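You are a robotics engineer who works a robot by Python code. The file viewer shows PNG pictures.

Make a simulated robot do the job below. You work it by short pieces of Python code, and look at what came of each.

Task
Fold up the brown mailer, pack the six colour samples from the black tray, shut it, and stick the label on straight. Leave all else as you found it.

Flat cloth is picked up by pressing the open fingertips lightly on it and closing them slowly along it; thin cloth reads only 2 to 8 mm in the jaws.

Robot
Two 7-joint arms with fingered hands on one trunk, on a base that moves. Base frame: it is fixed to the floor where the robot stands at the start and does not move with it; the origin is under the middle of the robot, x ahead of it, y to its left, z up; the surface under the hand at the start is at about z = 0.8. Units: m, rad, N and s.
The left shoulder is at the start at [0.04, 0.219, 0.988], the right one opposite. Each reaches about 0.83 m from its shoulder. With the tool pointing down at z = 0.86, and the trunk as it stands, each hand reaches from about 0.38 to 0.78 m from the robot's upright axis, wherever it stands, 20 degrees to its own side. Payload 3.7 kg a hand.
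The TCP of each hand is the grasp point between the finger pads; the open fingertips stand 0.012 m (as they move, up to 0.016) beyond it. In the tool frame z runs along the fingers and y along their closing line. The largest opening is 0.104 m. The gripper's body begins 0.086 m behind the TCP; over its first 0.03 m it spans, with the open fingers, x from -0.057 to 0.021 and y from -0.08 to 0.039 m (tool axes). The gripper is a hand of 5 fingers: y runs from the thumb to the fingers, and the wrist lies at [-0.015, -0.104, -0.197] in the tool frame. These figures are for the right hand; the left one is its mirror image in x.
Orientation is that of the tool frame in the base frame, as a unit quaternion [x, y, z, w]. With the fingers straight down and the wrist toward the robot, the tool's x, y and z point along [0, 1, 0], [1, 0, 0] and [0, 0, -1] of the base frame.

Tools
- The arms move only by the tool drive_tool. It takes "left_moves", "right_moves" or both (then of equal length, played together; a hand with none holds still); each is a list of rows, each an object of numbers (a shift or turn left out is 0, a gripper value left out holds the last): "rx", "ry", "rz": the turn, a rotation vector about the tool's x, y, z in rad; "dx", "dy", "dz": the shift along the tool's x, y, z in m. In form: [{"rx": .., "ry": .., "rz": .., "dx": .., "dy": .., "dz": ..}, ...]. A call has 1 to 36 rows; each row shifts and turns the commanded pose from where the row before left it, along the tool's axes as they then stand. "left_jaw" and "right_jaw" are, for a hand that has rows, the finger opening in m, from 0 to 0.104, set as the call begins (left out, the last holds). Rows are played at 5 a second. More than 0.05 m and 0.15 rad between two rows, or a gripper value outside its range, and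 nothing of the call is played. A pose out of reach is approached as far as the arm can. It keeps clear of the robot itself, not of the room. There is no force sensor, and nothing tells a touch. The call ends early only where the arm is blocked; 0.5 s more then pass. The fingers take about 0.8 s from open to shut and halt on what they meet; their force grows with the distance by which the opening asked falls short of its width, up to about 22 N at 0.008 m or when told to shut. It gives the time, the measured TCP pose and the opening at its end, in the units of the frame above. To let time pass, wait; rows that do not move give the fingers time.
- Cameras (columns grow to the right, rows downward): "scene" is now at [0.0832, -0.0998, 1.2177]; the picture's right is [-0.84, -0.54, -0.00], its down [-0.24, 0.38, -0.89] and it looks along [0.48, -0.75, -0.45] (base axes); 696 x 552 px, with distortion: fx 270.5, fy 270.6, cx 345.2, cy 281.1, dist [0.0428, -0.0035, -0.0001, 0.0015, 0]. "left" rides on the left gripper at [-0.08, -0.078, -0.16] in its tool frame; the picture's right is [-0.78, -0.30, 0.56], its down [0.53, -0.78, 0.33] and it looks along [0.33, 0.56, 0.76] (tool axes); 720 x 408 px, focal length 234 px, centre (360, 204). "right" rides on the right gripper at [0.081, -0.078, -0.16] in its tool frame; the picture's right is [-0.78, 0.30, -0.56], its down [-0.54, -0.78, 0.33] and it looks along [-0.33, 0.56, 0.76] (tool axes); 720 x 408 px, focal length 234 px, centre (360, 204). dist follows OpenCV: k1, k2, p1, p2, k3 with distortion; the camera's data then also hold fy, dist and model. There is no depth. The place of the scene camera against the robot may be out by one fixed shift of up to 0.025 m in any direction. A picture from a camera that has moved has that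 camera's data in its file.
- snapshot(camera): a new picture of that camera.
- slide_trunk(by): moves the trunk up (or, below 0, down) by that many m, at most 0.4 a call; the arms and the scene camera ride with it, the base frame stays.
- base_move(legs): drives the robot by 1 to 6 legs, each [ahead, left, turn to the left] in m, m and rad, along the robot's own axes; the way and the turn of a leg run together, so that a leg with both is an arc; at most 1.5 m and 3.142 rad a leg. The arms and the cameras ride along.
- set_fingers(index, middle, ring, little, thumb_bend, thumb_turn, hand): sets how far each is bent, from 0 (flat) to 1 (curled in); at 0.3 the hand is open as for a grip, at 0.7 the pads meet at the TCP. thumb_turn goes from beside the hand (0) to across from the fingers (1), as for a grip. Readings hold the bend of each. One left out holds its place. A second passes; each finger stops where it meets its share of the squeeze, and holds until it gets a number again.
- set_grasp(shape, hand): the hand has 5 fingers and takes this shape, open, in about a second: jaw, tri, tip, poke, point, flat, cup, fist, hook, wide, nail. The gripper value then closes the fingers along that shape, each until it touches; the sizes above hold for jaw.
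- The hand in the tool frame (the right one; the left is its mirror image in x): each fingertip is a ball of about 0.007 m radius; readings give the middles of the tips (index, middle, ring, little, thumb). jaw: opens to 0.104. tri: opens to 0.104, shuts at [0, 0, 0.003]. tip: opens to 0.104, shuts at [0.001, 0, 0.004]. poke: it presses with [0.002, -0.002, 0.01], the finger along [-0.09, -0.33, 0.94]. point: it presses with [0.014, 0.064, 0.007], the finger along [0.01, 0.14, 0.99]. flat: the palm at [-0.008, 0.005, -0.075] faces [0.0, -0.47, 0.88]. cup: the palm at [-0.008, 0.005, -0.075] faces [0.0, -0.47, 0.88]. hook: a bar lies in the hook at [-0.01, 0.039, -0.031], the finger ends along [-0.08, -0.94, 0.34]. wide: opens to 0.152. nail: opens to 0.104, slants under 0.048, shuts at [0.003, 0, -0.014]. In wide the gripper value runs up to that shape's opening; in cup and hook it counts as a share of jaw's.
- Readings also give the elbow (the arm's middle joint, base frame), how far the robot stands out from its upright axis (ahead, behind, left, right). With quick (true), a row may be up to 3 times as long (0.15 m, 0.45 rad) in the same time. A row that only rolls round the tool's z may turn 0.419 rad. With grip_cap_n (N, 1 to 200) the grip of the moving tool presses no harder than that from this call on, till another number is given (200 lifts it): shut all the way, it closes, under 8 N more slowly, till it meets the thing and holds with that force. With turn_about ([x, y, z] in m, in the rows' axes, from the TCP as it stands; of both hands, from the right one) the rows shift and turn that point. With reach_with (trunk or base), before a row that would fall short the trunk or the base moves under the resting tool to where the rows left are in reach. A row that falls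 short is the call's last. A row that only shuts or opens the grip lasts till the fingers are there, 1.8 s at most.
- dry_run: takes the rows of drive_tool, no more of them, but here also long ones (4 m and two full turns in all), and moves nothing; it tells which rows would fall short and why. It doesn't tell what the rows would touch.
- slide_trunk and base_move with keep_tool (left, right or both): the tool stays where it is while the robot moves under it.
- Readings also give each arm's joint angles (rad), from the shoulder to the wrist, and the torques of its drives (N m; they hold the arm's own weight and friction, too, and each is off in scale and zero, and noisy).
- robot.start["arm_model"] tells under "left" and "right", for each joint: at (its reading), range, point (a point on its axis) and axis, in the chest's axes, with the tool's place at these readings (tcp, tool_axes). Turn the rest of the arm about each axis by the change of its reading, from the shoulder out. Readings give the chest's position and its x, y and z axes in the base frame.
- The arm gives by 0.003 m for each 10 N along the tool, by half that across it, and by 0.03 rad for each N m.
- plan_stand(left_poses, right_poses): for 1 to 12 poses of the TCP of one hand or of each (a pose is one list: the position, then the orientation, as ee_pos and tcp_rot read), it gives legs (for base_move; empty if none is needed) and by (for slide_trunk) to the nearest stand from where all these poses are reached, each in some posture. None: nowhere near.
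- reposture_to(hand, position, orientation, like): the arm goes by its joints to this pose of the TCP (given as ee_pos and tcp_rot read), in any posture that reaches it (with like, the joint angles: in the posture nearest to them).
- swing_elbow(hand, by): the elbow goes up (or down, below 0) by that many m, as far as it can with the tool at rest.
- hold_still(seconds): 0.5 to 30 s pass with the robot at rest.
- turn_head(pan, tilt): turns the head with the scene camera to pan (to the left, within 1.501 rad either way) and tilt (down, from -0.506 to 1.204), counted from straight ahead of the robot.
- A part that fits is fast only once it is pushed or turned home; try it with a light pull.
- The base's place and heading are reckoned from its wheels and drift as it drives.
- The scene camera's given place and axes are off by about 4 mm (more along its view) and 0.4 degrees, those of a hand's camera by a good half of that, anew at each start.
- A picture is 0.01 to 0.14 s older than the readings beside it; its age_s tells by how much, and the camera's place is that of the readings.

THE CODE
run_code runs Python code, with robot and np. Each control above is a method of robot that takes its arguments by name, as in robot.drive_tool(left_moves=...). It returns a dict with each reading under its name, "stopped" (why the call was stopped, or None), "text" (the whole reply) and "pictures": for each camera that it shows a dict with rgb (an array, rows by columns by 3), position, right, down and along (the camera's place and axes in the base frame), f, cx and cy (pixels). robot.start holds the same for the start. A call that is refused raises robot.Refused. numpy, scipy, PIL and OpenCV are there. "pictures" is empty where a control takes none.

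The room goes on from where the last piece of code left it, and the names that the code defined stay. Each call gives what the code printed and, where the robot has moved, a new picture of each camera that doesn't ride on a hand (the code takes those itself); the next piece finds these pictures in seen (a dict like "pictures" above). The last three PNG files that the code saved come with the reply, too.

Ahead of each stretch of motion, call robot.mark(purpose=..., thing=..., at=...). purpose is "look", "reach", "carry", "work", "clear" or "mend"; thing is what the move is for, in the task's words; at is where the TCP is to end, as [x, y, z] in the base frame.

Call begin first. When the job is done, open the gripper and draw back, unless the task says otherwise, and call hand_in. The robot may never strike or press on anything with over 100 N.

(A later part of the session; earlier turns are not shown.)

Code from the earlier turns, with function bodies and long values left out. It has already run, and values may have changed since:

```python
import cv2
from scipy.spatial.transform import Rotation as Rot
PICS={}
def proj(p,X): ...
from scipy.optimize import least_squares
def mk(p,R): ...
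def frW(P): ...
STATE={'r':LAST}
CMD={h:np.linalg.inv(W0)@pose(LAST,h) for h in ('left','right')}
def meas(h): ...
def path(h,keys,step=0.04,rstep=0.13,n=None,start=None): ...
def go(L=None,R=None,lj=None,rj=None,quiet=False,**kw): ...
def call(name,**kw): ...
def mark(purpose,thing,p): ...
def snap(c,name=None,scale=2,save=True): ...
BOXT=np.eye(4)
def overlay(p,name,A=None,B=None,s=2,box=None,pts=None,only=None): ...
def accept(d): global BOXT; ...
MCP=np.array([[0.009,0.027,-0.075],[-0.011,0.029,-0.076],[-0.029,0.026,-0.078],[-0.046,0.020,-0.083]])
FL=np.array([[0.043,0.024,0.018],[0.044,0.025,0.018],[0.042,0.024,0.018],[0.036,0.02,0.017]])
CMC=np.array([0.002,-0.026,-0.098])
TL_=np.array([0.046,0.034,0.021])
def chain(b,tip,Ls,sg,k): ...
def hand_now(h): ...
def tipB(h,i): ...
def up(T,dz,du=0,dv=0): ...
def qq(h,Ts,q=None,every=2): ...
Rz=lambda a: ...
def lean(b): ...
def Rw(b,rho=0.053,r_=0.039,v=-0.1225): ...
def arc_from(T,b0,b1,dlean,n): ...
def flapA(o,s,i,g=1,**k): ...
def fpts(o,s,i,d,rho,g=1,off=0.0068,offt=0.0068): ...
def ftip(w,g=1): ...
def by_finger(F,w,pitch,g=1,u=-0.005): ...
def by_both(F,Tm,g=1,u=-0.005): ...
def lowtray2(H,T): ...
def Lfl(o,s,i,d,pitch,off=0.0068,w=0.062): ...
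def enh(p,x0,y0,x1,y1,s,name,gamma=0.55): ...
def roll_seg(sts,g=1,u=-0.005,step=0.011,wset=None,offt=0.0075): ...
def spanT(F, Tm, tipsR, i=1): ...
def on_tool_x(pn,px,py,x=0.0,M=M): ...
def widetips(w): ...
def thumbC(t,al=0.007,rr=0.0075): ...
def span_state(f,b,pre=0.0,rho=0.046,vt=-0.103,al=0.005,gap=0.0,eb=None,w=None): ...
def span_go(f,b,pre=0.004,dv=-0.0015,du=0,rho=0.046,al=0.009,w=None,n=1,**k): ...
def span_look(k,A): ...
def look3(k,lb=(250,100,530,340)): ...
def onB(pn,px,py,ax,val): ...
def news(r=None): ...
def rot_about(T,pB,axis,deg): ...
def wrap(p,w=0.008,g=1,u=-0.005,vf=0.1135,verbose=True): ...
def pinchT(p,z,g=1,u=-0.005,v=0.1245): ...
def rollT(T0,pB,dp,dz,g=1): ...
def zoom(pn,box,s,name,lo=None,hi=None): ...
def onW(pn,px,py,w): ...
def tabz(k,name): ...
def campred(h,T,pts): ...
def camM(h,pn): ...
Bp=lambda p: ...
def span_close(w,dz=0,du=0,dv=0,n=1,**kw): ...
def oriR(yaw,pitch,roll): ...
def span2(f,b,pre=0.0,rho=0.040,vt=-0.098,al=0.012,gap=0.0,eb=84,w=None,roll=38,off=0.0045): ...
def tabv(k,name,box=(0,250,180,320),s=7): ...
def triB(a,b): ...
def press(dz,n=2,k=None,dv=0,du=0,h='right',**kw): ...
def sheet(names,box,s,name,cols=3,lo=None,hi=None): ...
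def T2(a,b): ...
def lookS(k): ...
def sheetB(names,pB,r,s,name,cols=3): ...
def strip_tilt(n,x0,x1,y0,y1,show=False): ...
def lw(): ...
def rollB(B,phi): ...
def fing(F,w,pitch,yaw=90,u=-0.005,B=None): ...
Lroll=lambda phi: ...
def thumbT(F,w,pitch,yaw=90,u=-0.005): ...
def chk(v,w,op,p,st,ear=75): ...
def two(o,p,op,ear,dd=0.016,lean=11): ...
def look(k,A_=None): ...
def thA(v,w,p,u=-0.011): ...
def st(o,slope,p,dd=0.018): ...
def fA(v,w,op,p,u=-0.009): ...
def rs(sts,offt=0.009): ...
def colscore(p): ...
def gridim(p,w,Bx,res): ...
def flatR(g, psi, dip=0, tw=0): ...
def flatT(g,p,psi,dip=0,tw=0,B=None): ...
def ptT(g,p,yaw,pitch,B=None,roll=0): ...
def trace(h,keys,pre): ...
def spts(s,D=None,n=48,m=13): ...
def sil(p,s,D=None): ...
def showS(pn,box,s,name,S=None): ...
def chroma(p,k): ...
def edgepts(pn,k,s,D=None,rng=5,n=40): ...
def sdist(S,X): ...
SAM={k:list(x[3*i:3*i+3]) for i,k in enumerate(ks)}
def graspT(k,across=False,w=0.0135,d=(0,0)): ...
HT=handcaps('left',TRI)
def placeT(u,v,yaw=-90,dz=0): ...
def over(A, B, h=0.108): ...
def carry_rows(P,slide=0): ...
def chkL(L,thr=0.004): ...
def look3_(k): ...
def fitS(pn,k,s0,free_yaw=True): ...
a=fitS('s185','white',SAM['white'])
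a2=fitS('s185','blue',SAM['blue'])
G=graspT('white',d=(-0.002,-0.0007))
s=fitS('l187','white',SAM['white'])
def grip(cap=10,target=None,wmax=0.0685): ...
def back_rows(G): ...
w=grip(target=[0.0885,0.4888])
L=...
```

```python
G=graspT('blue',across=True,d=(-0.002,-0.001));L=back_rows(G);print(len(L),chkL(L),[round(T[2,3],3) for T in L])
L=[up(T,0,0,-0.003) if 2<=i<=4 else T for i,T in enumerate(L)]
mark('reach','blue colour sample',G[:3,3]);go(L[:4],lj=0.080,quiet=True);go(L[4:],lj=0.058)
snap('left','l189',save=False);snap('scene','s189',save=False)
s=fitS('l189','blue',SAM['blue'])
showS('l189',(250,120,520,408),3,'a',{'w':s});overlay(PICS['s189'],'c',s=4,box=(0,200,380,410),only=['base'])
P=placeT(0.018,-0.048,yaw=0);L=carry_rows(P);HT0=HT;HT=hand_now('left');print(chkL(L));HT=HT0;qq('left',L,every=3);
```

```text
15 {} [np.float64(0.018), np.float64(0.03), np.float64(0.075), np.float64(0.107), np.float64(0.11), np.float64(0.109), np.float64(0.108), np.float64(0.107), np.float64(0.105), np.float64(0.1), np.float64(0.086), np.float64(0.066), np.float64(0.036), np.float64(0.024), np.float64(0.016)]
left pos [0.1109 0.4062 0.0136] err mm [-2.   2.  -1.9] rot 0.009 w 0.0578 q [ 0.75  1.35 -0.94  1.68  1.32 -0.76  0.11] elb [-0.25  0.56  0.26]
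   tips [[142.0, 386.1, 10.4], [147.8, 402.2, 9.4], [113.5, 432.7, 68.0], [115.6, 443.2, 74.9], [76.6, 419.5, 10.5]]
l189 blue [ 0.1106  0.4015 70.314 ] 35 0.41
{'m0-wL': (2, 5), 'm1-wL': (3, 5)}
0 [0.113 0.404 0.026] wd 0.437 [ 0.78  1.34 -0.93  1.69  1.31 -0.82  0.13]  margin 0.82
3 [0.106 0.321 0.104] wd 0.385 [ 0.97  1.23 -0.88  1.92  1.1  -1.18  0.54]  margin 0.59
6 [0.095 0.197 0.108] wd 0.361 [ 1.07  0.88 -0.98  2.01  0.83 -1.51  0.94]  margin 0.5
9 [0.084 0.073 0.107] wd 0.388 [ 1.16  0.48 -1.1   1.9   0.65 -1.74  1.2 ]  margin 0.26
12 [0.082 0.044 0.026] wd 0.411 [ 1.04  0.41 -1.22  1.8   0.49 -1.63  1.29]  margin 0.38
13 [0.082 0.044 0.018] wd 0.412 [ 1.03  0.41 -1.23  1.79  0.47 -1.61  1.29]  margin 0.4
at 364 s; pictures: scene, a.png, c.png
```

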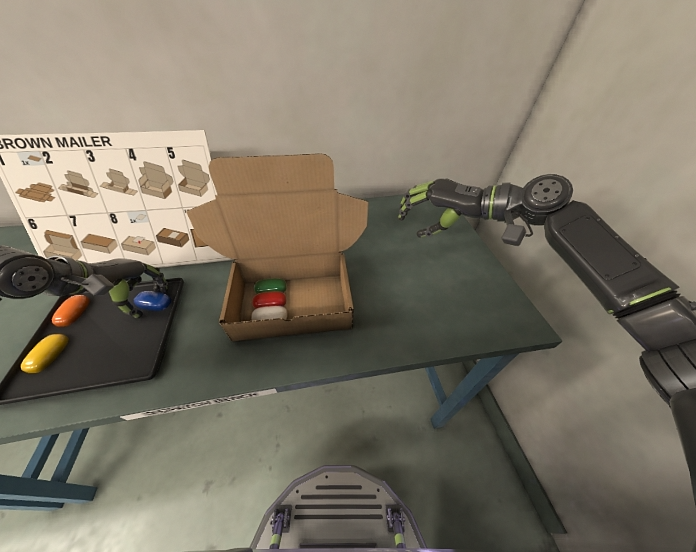

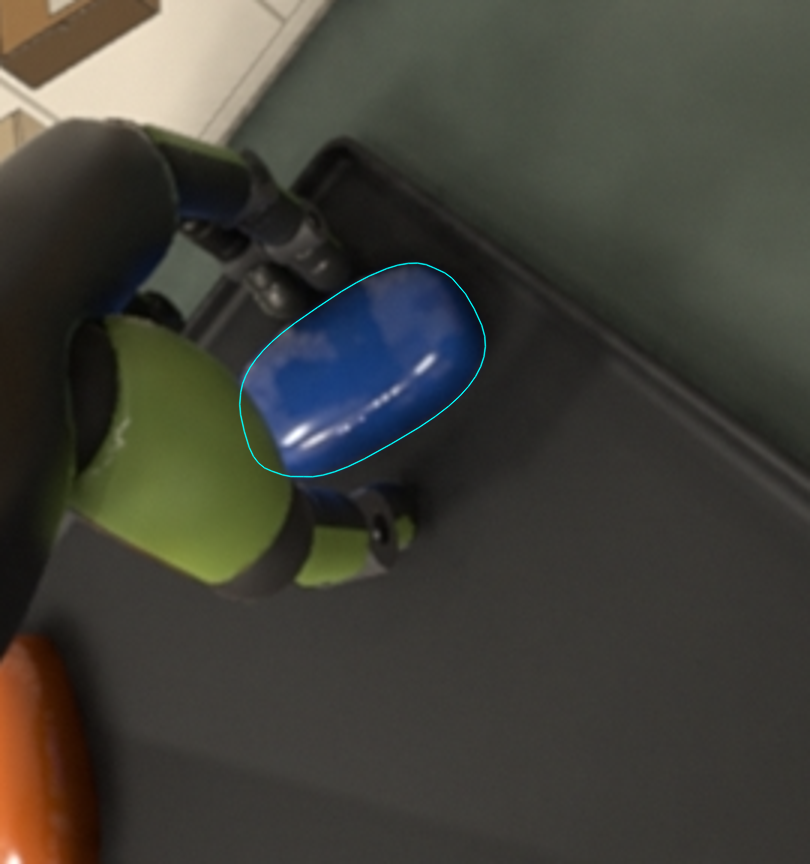

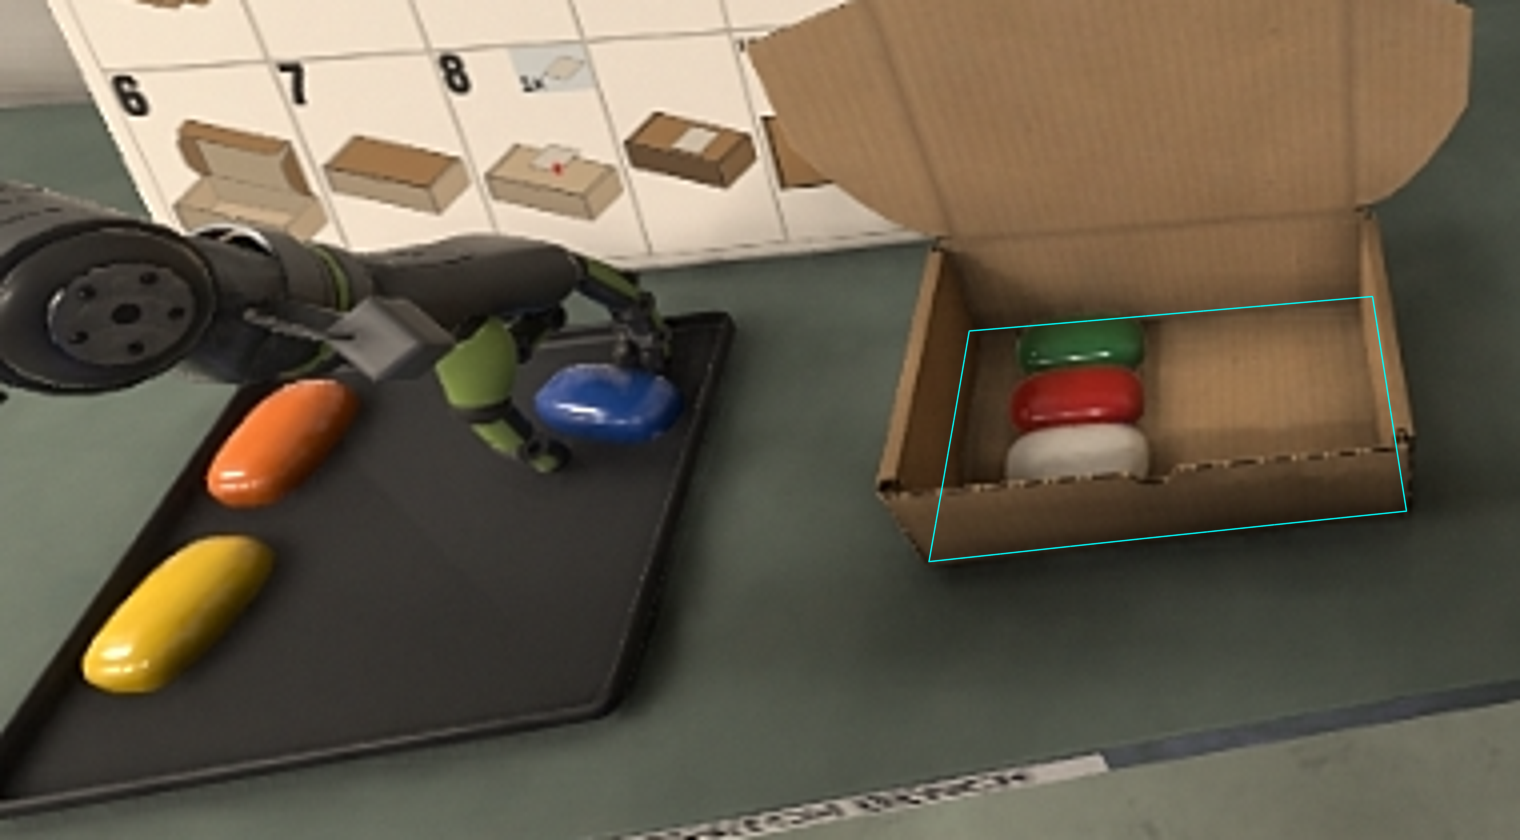

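```python
def over(A,B,h=0.108):
    Ra=Rot.from_matrix(A[:3,:3]);dR=(Ra.inv()*Rot.from_matrix(B[:3,:3])).as_rotvec()
    def K(s,z,sr):
        p=A[:2,3]+(B[:2,3]-A[:2,3])*s
        if 0.25<s<0.75:p[0]=min(p[0],0.07)
        return mk(np.r_[p,z],(Ra*Rot.from_rotvec(dR*sr)).as_matrix())
    return K
w=grip(wmax=0.040)
P=placeT(0.018,-0.044,yaw=0);L=carry_rows(P);HT0=HT;HT=hand_now('left');print(chkL(L,0.012));HT=HT0
if 0.028<w<0.042:
    mark('carry','blue colour sample',L[-1][:3,3]);go(L)
    print([np.round(tipB('left',i)*1e3,1) for i in (0,1,4)])
look3_(190)
```

```text
grip 0.0333 [[-0.0082, 0.0214, 0.0039], [0.0092, 0.0222, 0.0032], [-0.0006, -0.0291, 0.0034]] 365.8
{}
left pos [0.0802 0.047  0.017 ] err mm [-1.7 -1.3 -0.5] rot 0.007 w 0.0328 q [ 1.04  0.44 -1.25  1.81  0.48 -1.59  1.31] elb [-0.09  0.35  0.17]
   tips [[101.4, 38.2, 13.2], [101.8, 55.6, 13.2], [76.7, 72.3, 82.6], [76.1, 83.9, 87.8], [51.2, 47.2, 13.4]]
[array([ 39.7, -52.6,  14.7]), array([ 39.7, -35.2,  14.7]), array([-10.8, -44.8,  14.9])]
at 369 s; pictures: scene, a.png, c.png
```

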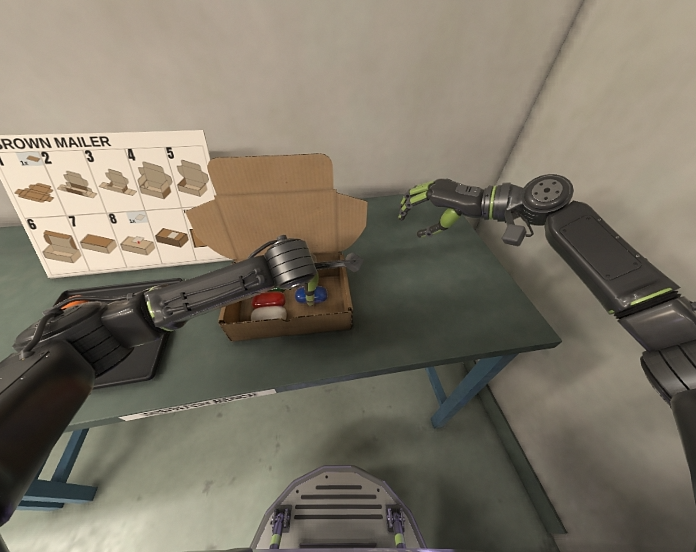

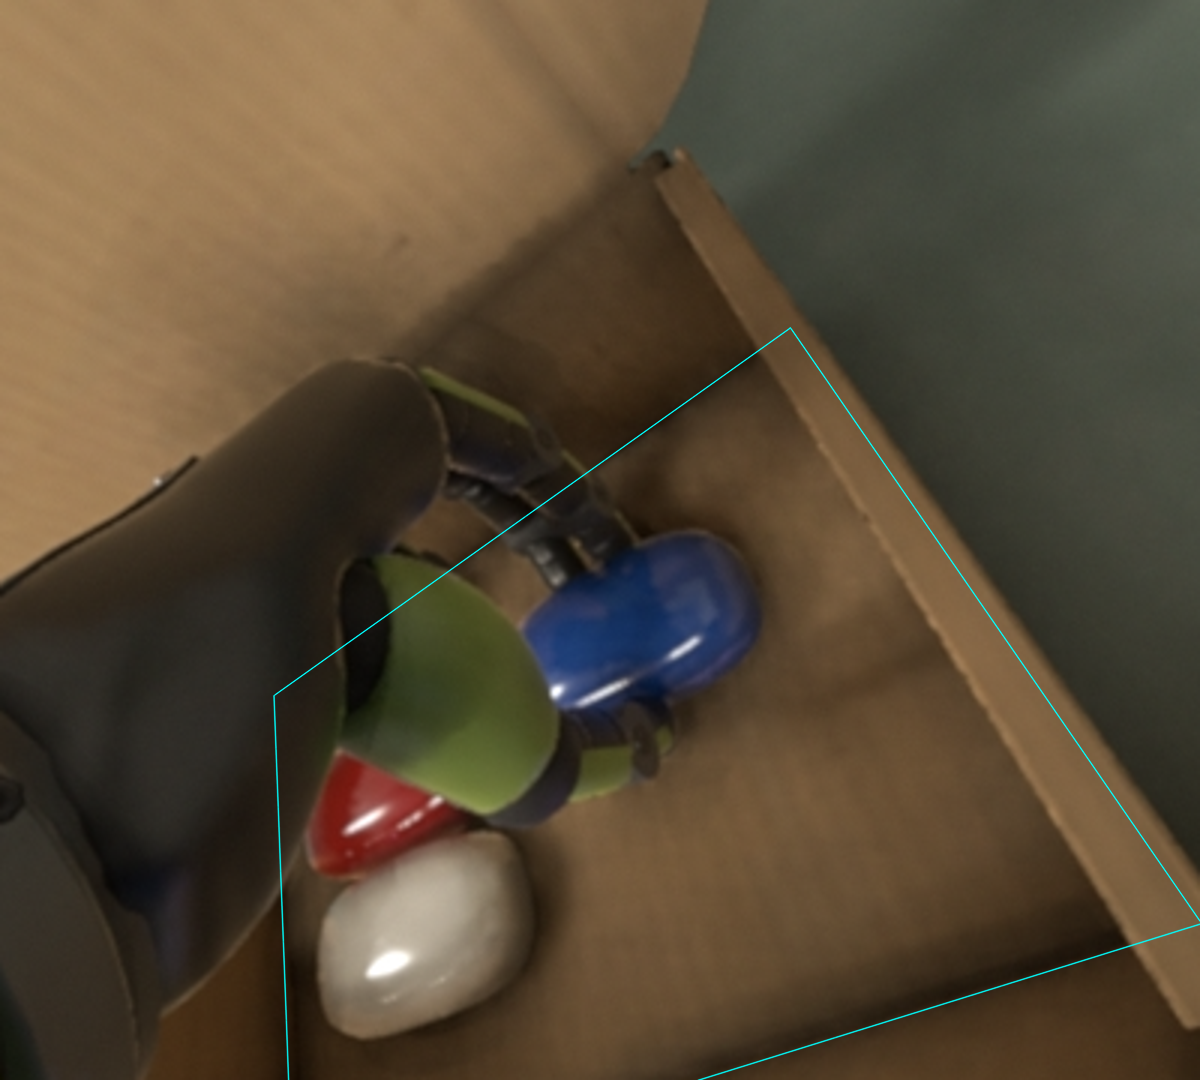

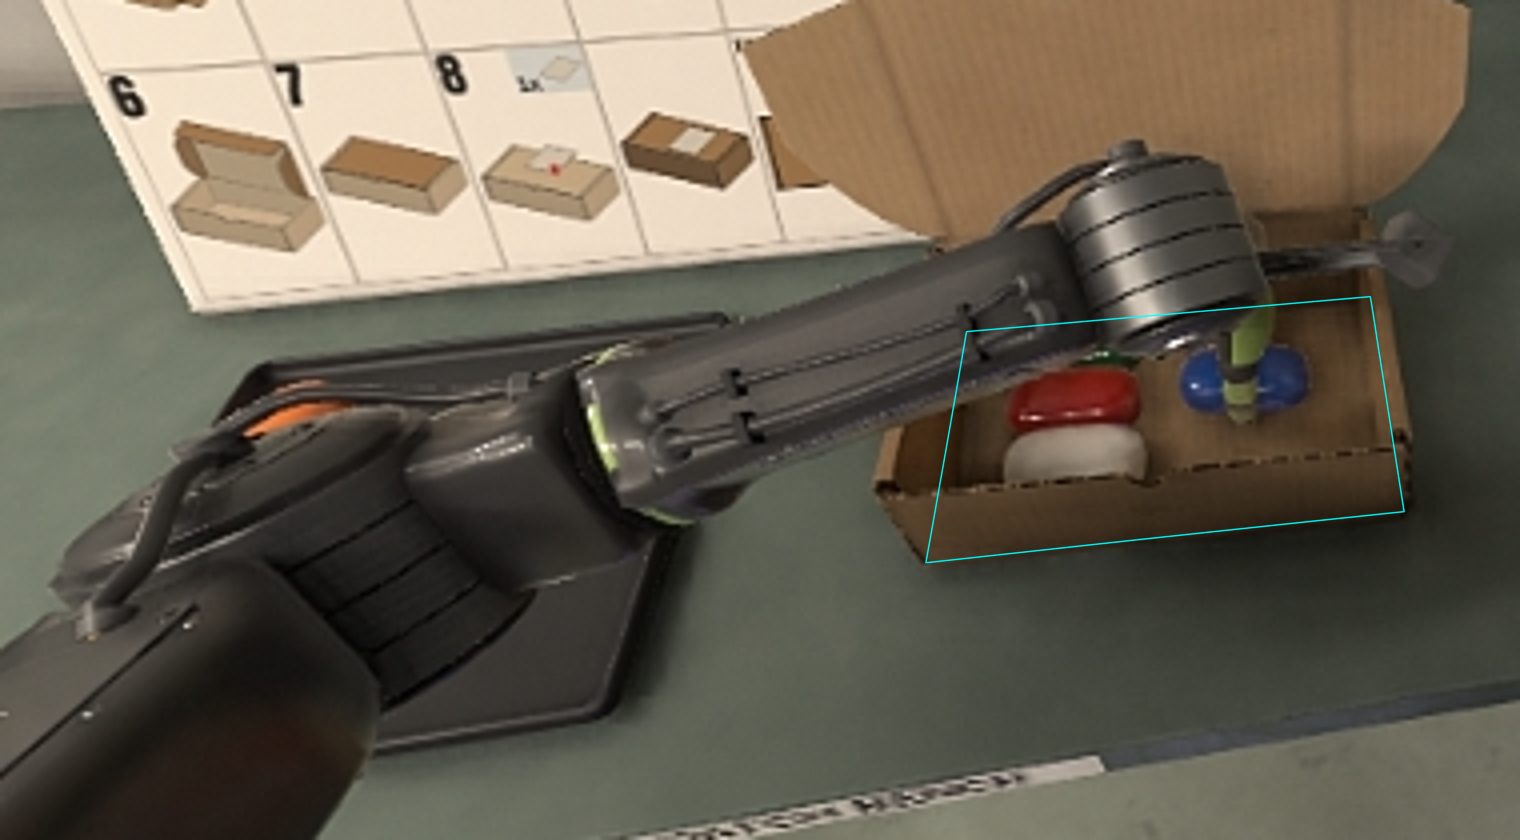

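```python
G=graspT('yellow',d=(-0.002,-0.002));L=back_rows(G);print(len(L),chkL(L[4:],0.012))
mark('reach','yellow colour sample',G[:3,3]);go(L[:4],lj=0.054,quiet=True);go(L[4:],lj=0.086)
snap('left','l191',save=False);snap('scene','s191',save=False)
s=fitS('l191','yellow',SAM['yellow']);s2=fitS('l191','orange',SAM['orange'])
showS('l191',(250,120,520,408),3,'a',{'w':s,'o':s2});overlay(PICS['s191'],'c',s=4,box=(0,200,380,410),only=['base'])
```

```text
18 {}
left pos [0.0108 0.5586 0.013 ] err mm [-0.6 -0.  -2.5] rot 0.009 w 0.0886 q [ 0.74  1.78 -1.25  1.69  1.9  -0.42 -0.3 ] elb [-0.34  0.59  0.36]
   tips [[57.6, 540.9, 9.3], [61.9, 558.3, 9.3], [8.4, 584.8, 68.2], [9.4, 595.1, 74.9], [-39.9, 568.7, 9.9]]
l191 yellow [ 0.011   0.5586 -9.3722] 40 0.86
l191 orange [ 0.11    0.5624 -9.3416] 24 0.73
at 374 s; pictures: scene, a.png, c.png
```

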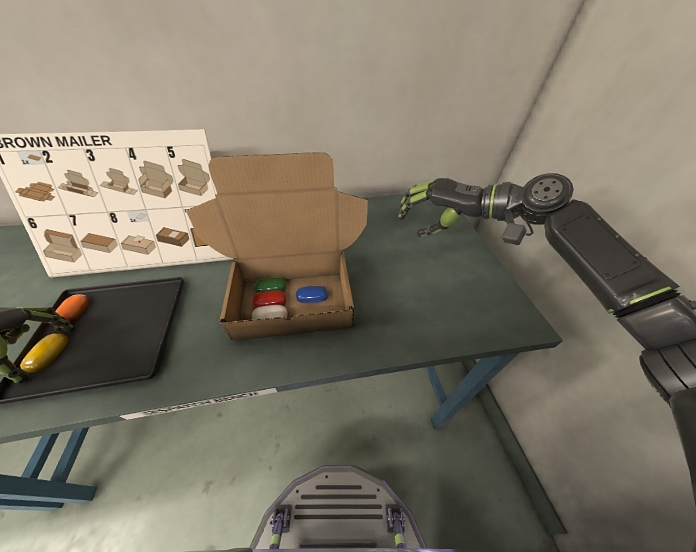

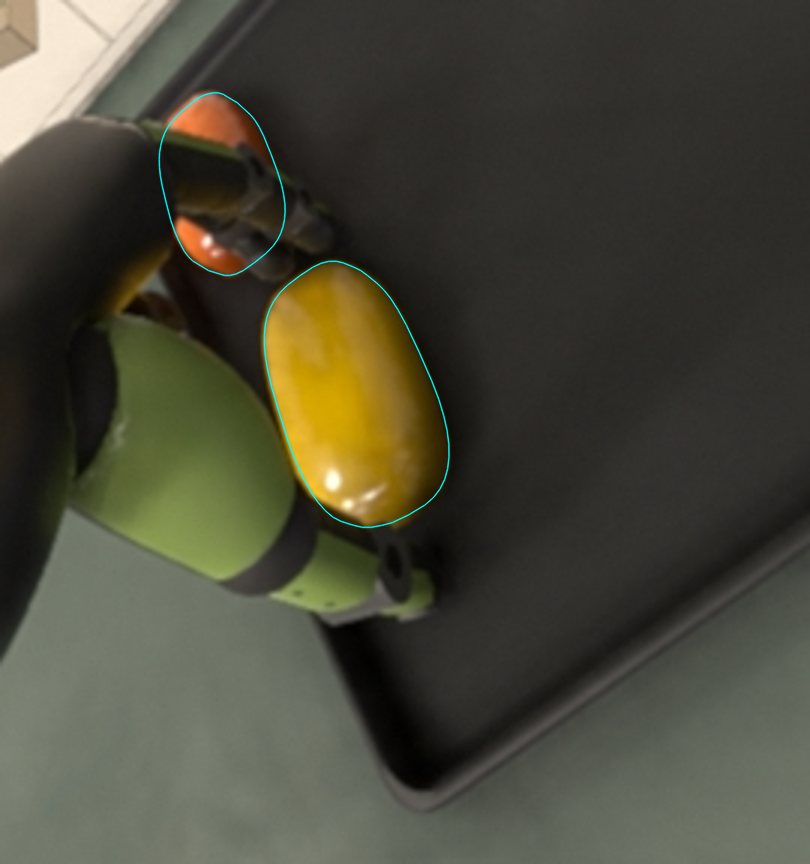

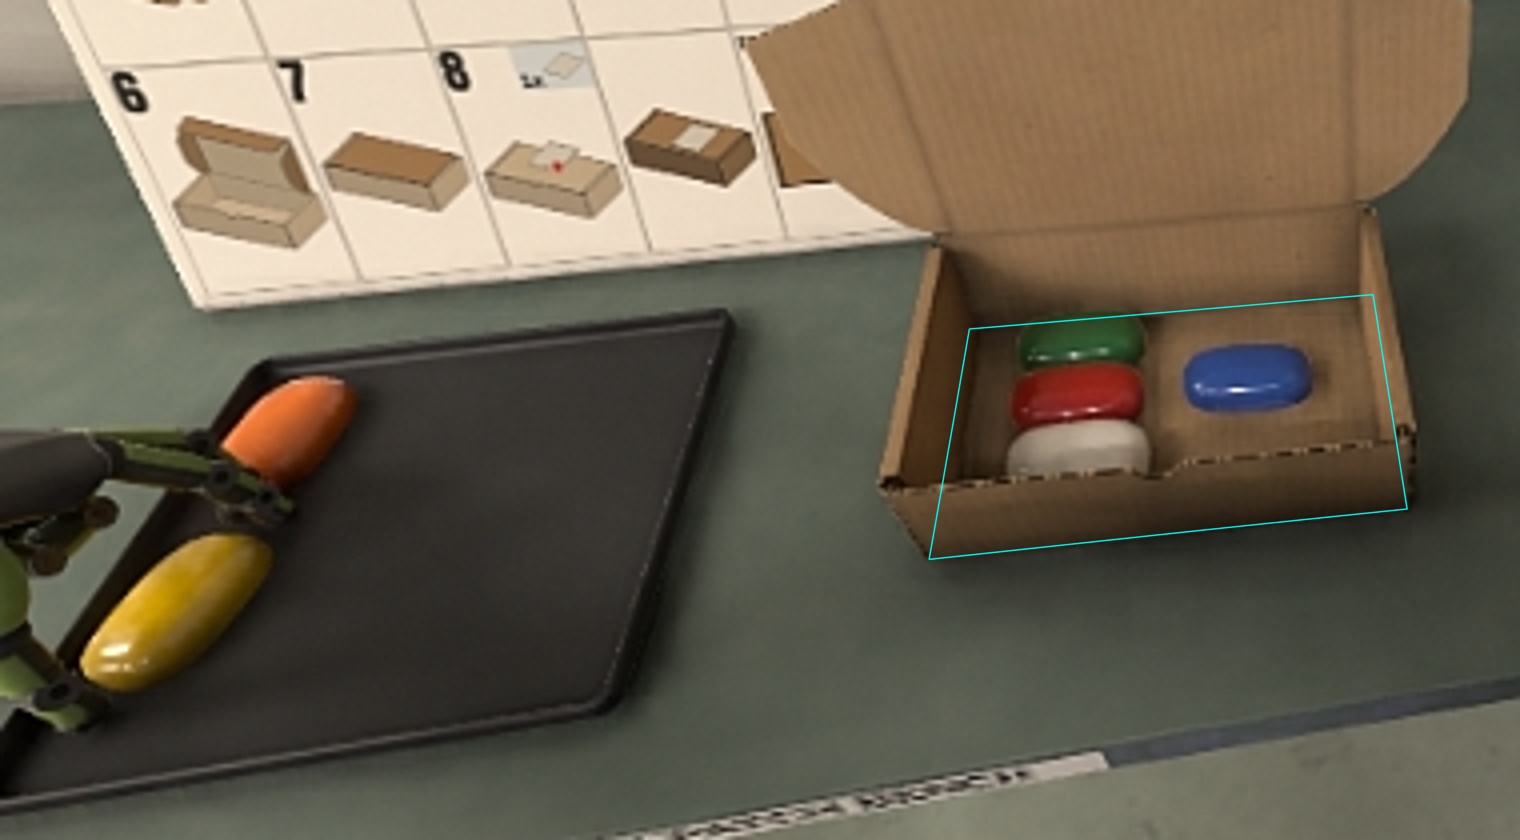

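```python
w=grip()
if 0.062<w<0.0685:
    P=placeT(-0.033,-0.048);L=carry_rows(P,slide=0.043);print(chkL(L));mark('carry','yellow colour sample',L[-1][:3,3]);go(L)
    print([np.round(tipB('left',i)*1e3,1) for i in (0,1,4)])
look3_(192)
```

```text
grip 0.0646 [[-0.0094, 0.0397, 0.0038], [0.009, 0.0402, 0.0032], [-0.0003, -0.0407, 0.0036]] 375.8
{}
left pos [0.0759 0.0436 0.0172] err mm [ 2.  -1.  -0.3] rot 0.007 w 0.0643 q [ 1.08  0.53 -1.13  1.46  1.54 -1.16 -0.7 ] elb [-0.1   0.38  0.19]
   tips [[65.6, 4.1, 13.7], [83.9, 3.2, 14.2], [101.7, 48.2, 82.5], [112.5, 48.1, 87.8], [76.5, 84.2, 13.3]]
[array([  4.7, -87.6,  15.2]), array([ 23.1, -88.1,  15.7]), array([13.6, -7.2, 14.8])]
at 380 s; pictures: scene, a.png, c.png
```

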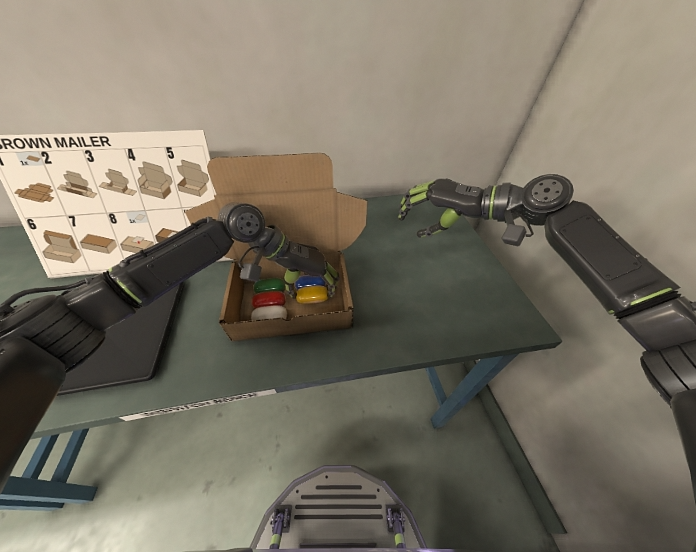

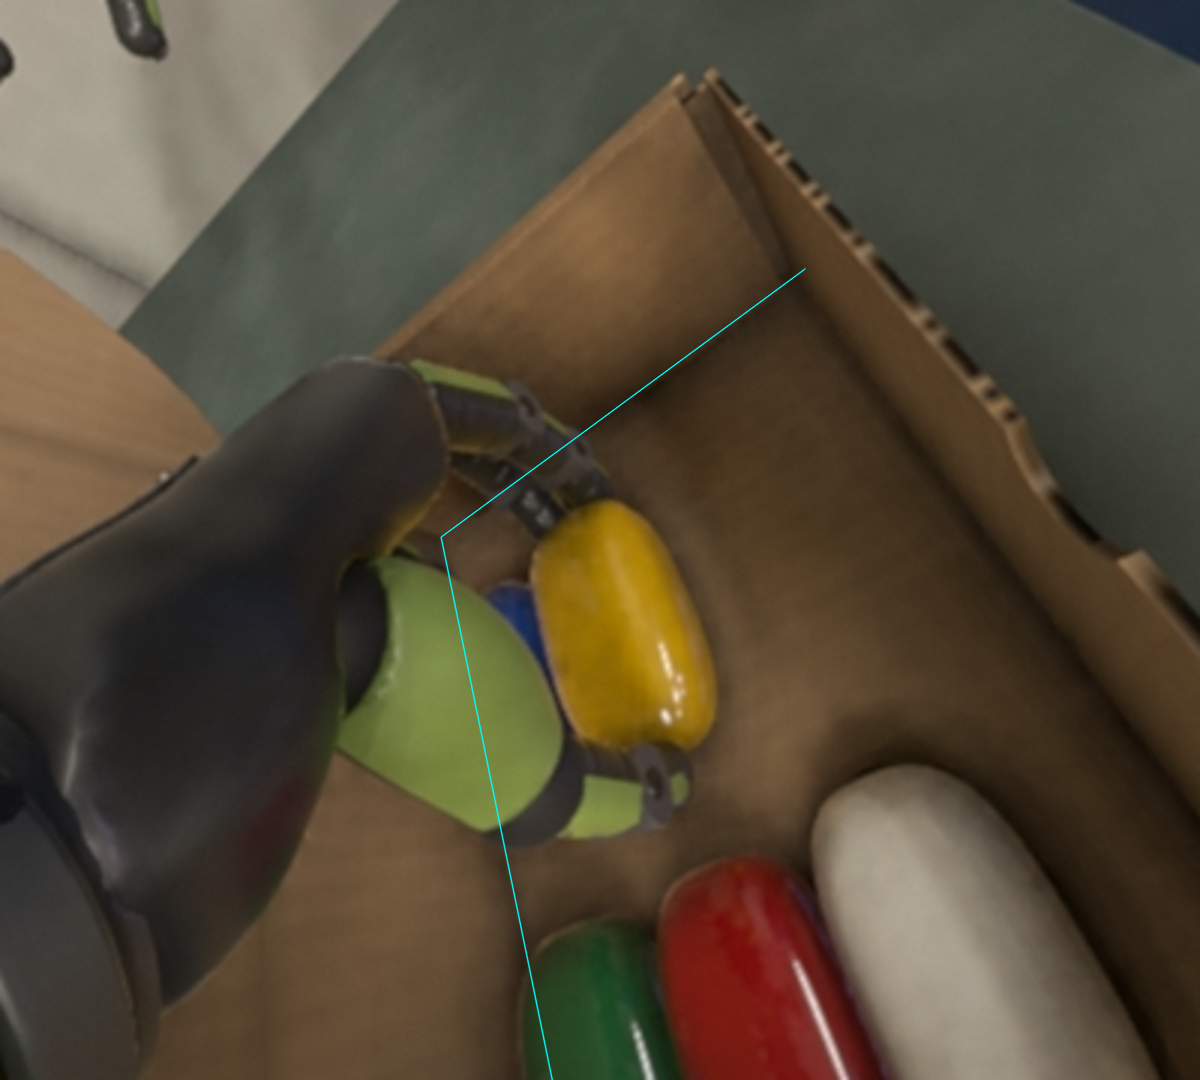

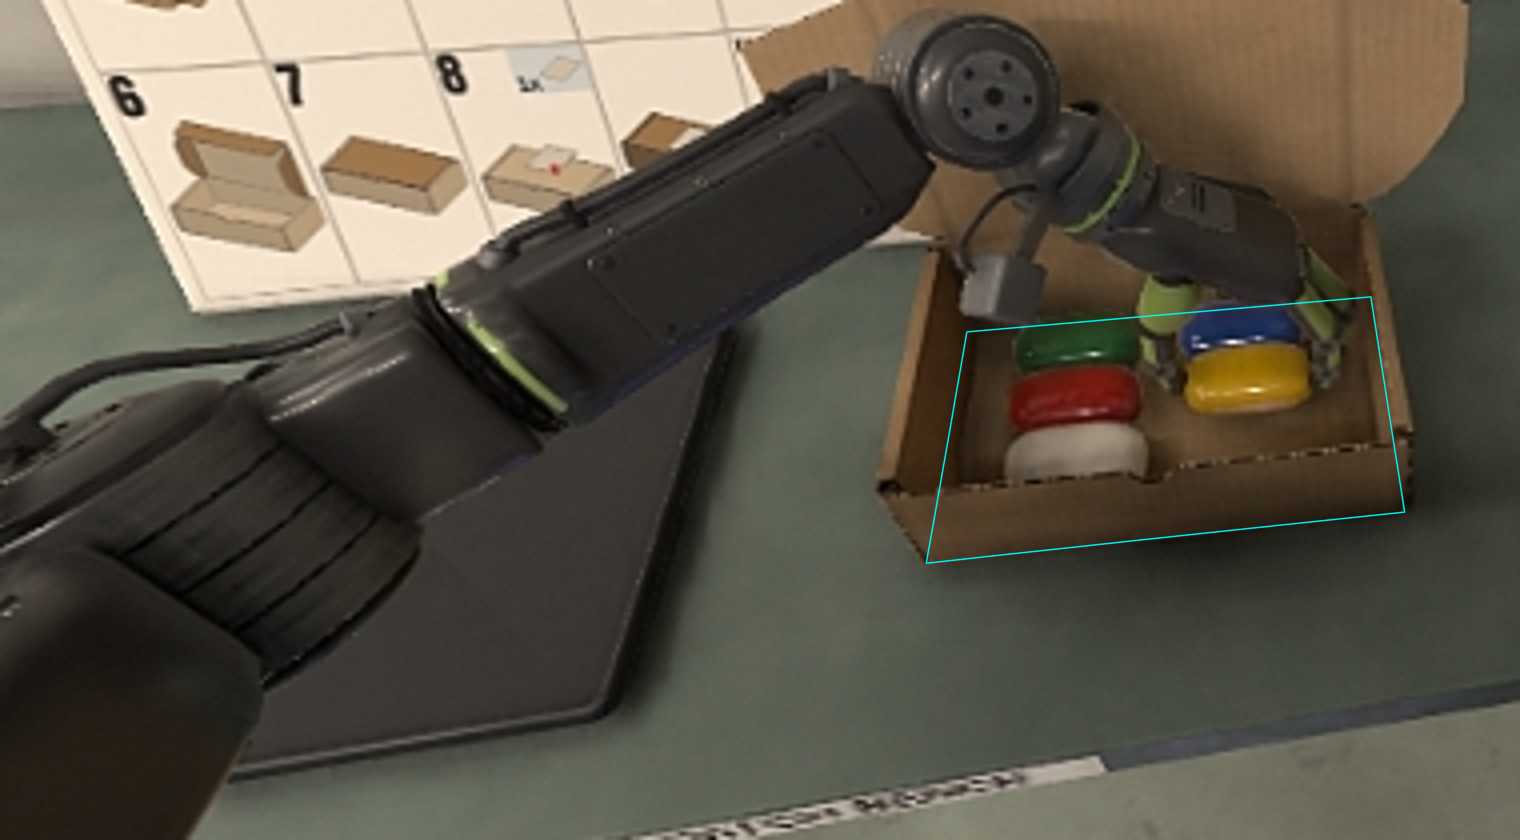

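```python
SAM['orange']=[0.1103,0.5627,-5.5]
G=graspT('orange',d=(-0.0035,-0.0015),w=0.0148);L=back_rows(G);print(len(L),chkL(L[3:],0.008))
mark('reach','orange colour sample',G[:3,3]);go(L,lj=0.080)
snap('left','l193',save=False);snap('scene','s193',save=False)
s=fitS('l193','orange',SAM['orange'])
showS('l193',(250,120,520,408),3,'a',{'w':s});overlay(PICS['s193'],'c',s=4,box=(0,200,380,410),only=['base'])
```

```text
19 {}
left pos [0.1079 0.5611 0.0166] err mm [-0.9 -1.1 -0.2] rot 0.011 w 0.0787 q [ 0.78  1.48 -1.03  1.38  1.62 -0.67 -0.1 ] elb [-0.28  0.57  0.29]
   tips [[153.7, 548.2, 13.6], [155.6, 565.9, 12.7], [103.6, 587.3, 70.9], [102.5, 598.5, 77.9], [60.1, 565.9, 13.4]]
l193 orange [ 0.1095  0.5618 -5.7822] 40 0.79
at 386 s; pictures: scene, a.png, c.png
```

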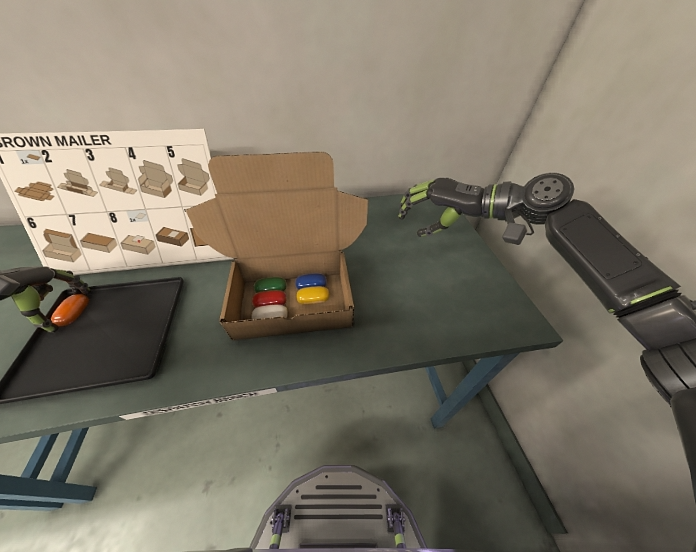

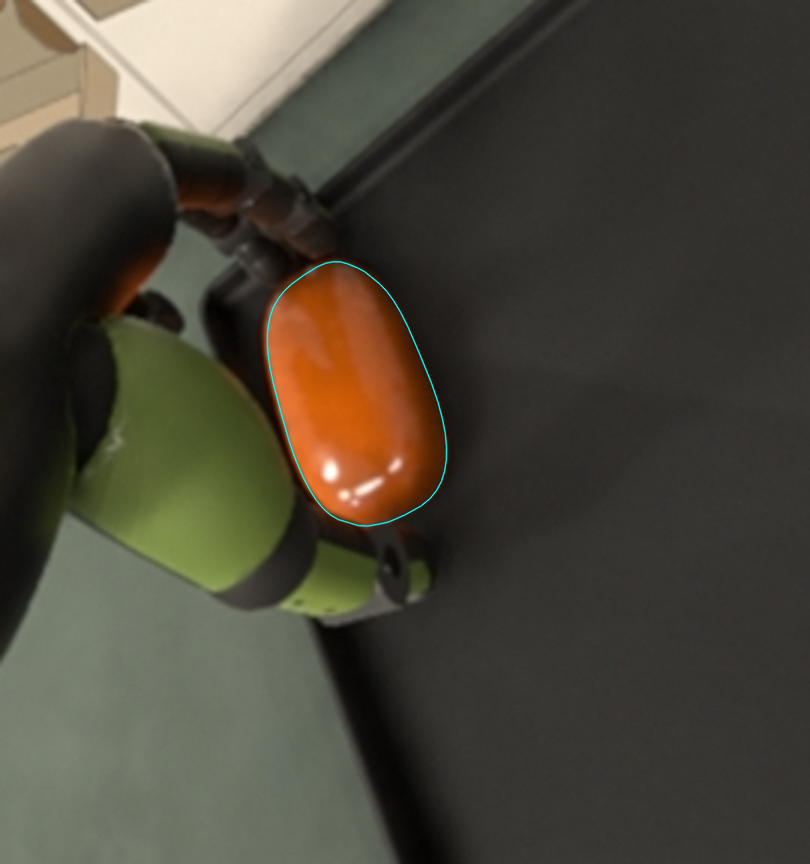

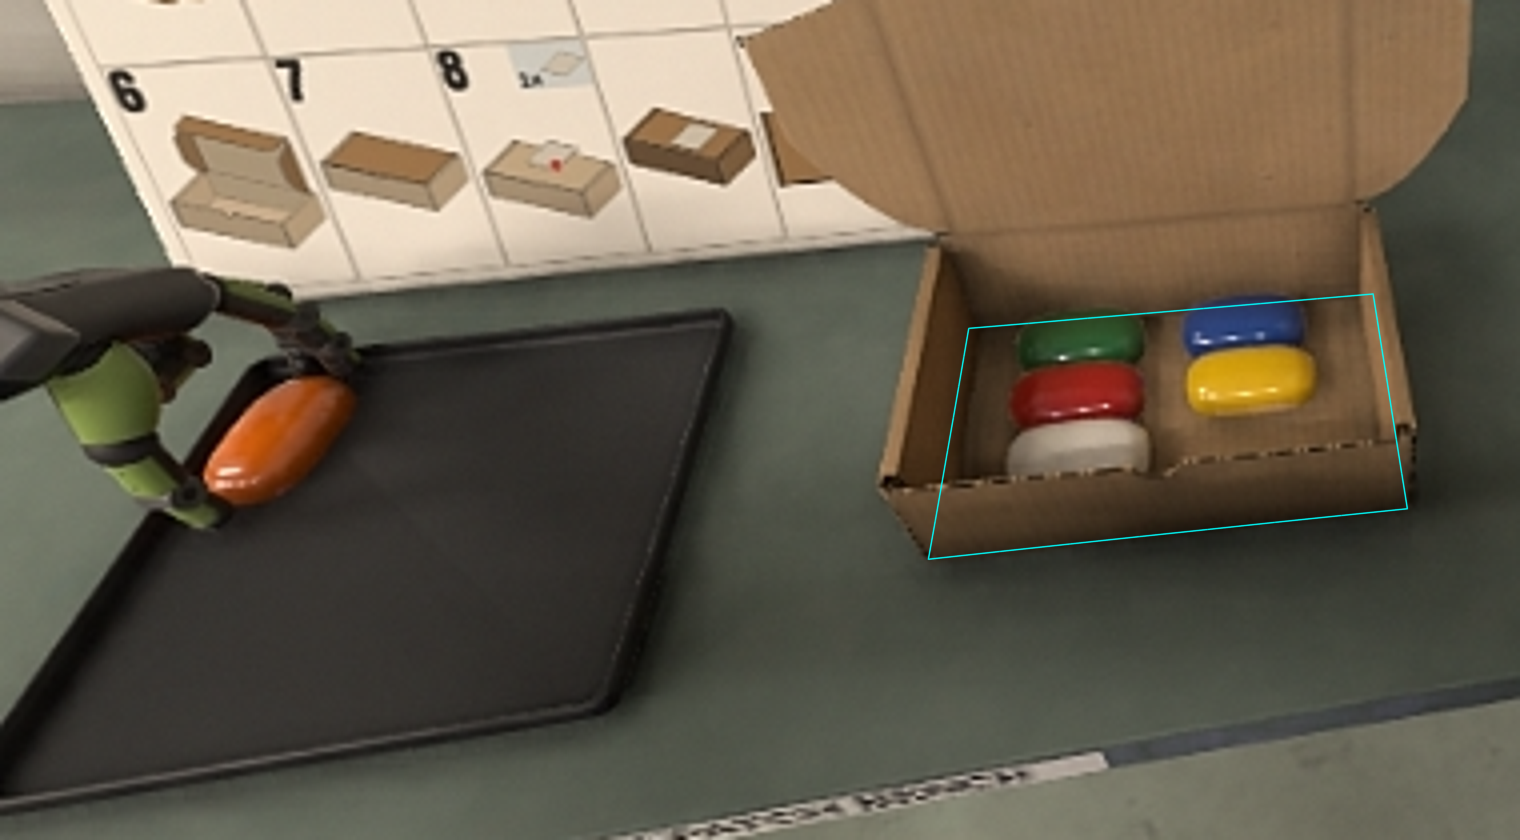

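```python
go(L=[up(CMD['left'],-0.0035)])
w=grip()
if 0.062<w<0.0685:
    P=placeT(-0.037,-0.049);L=carry_rows(P,slide=0.005);print(chkL(L));mark('carry','orange colour sample',L[-1][:3,3]);go(L)
    print([np.round(tipB('left',i)*1e3,1) for i in (0,1,4)])
look3_(194)
```

```text
left pos [0.1097 0.5609 0.0139] err mm [ 0.9 -1.3  0.6] rot 0.012 w 0.0786 q [ 0.78  1.48 -1.03  1.38  1.63 -0.66 -0.1 ] elb [-0.28  0.58  0.29]
   tips [[155.5, 548.0, 11.0], [157.5, 565.7, 10.1], [105.2, 587.1, 68.2], [104.1, 598.4, 75.2], [61.9, 565.7, 10.6]]
grip 0.0669 [[-0.0084, 0.0416, 0.0042], [0.0087, 0.0411, 0.0028], [0.0002, -0.0432, 0.0029]] 387.2
{}
left pos [0.033  0.0434 0.0156] err mm [ 1.2 -1.2 -1.9] rot 0.009 w 0.0654 q [ 1.05  0.61 -1.17  1.66  1.49 -1.12 -0.56] elb [-0.1   0.4   0.19]
   tips [[23.2, 3.6, 12.0], [41.5, 3.6, 12.4], [58.2, 48.6, 81.8], [70.2, 49.1, 86.3], [33.8, 84.8, 11.7]]
[array([-37.6, -89.2,  13.5]), array([-19.3, -88.7,  13.9]), array([-29. ,  -7.7,  13.2])]
at 392 s; pictures: scene, a.png, c.png
```

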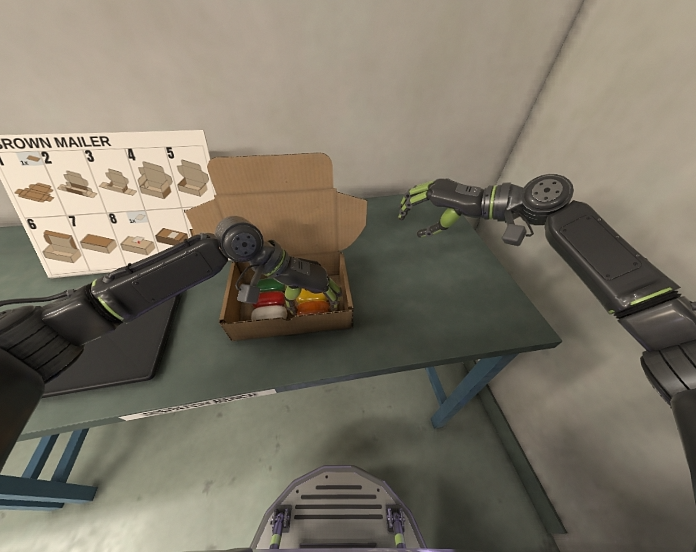

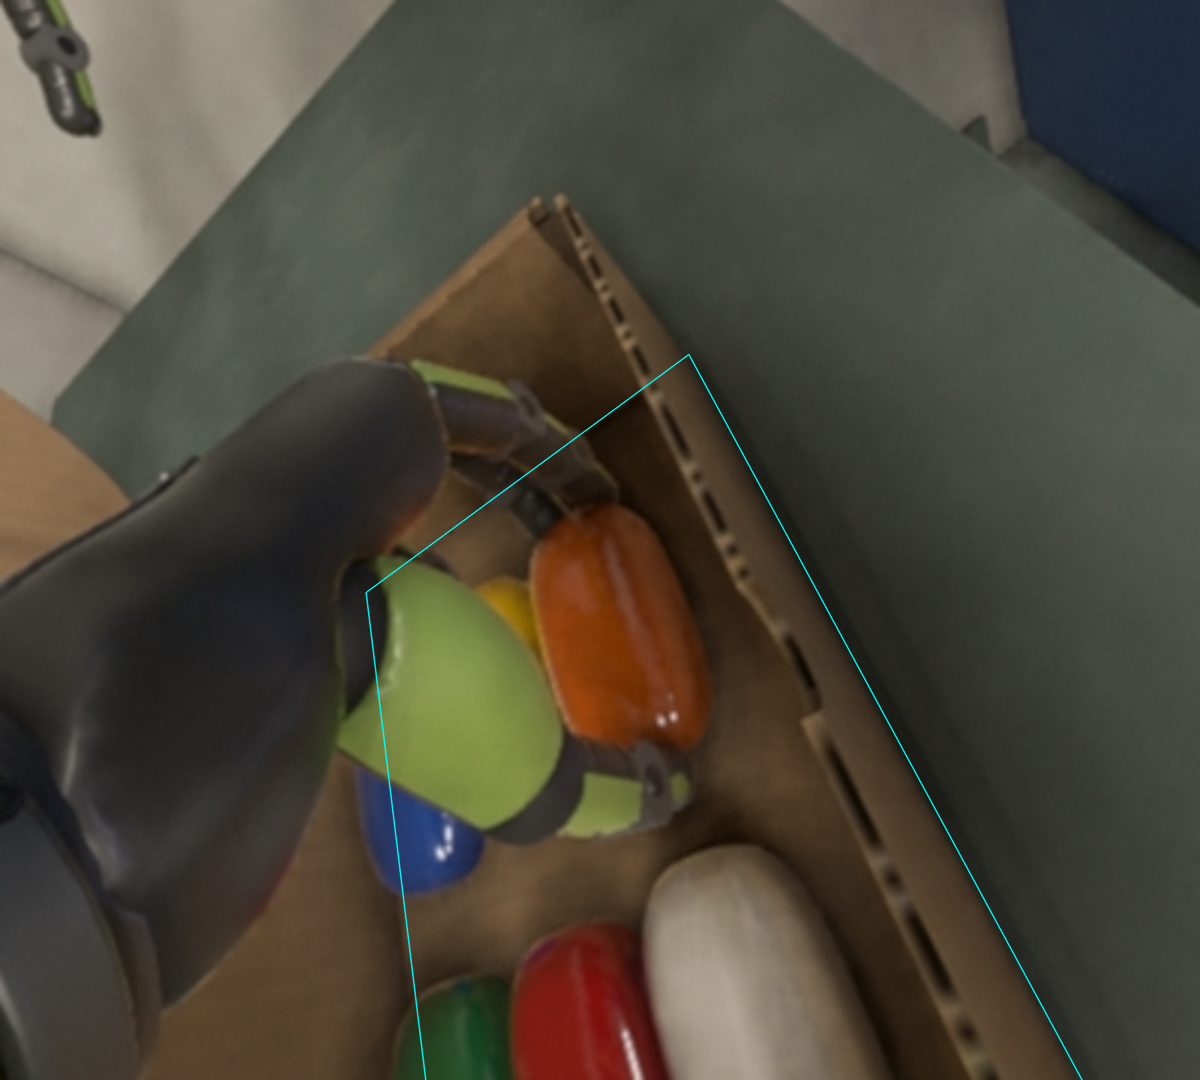

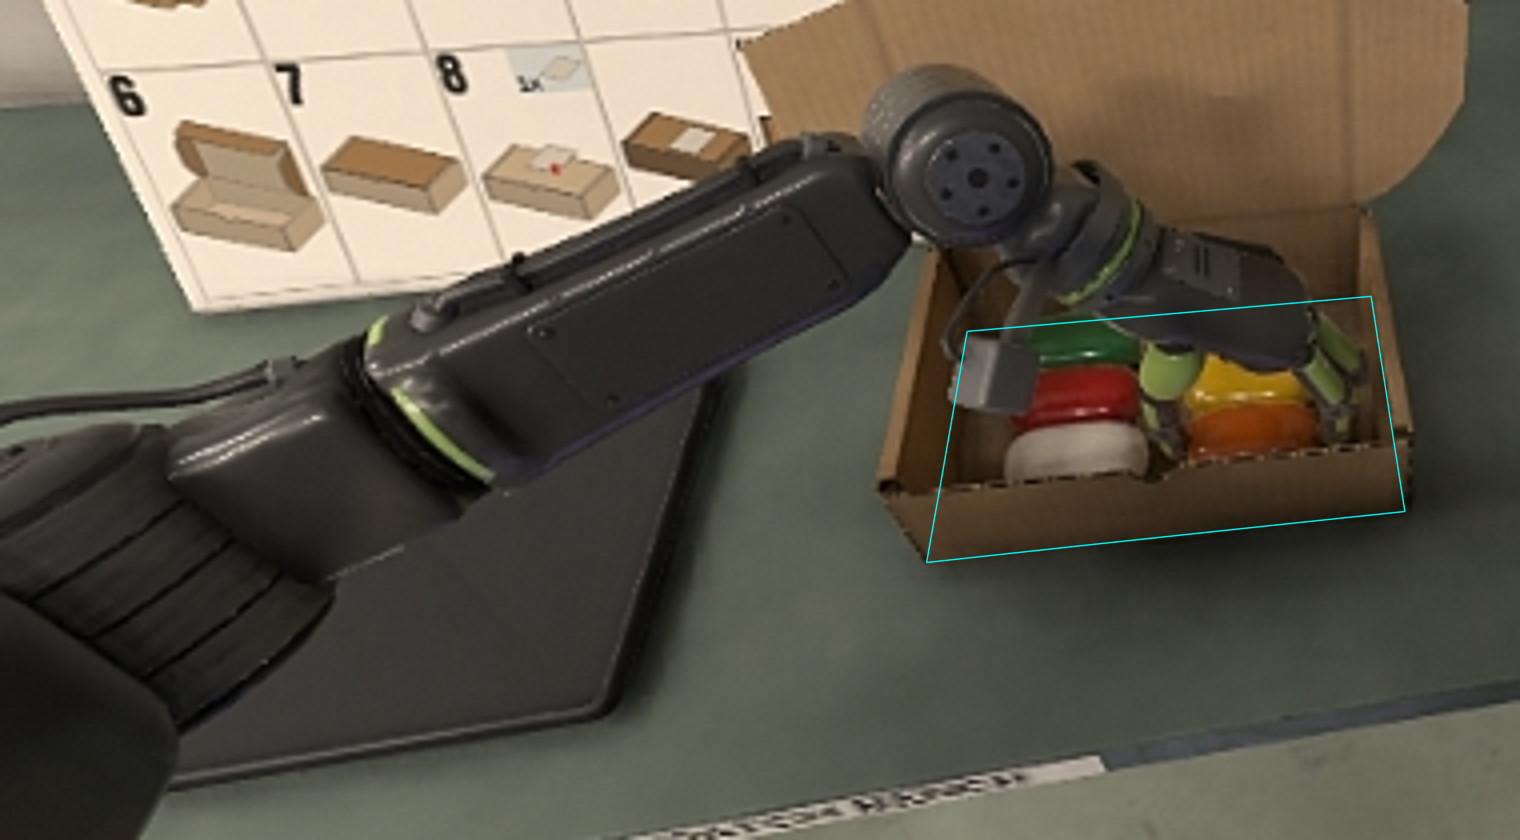

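```python
mark('reach','tuck flap of the mailer',(BOXT@np.r_[0.10,-0.03,0.26,1])[:3])
r=call('set_grasp',shape='point',hand='right')
PTS=np.array(r['right_fingertips']);print(PTS,r['right_bend'])
print(MCP,FL,CMC,TL_)
print(chain(MCP[0],PTS[0],FL[0],1,0.7))
snap('right','r195',save=False);snap('scene','s195',save=False);zoom('s195',(380,160,520,260),8,'a');zoom('r195',(280,100,560,340),4,'b')
```

```text
[[ 0.0128  0.0632  0.0004]
 [-0.0102 -0.0067 -0.0544]
 [-0.0254 -0.0105 -0.0592]
 [-0.0383 -0.0104 -0.0621]
 [ 0.0179  0.0331 -0.0272]] [0.28, 0.99, 0.98, 0.96, 1.0, 0.62]
[[ 0.009  0.027 -0.075]
 [-0.011  0.029 -0.076]
 [-0.029  0.026 -0.078]
 [-0.046  0.02  -0.083]] [[0.043 0.024 0.018]
 [0.044 0.025 0.018]
 [0.042 0.024 0.018]
 [0.036 0.02  0.017]] [ 0.002 -0.026 -0.098] [0.046 0.034 0.021]
[[ 0.009   0.027  -0.075 ]
 [ 0.0109  0.0517 -0.0398]
 [ 0.012   0.0601 -0.0173]
 [ 0.0128  0.0632  0.0004]]
at 394 s; pictures: scene, a.png, b.png
```

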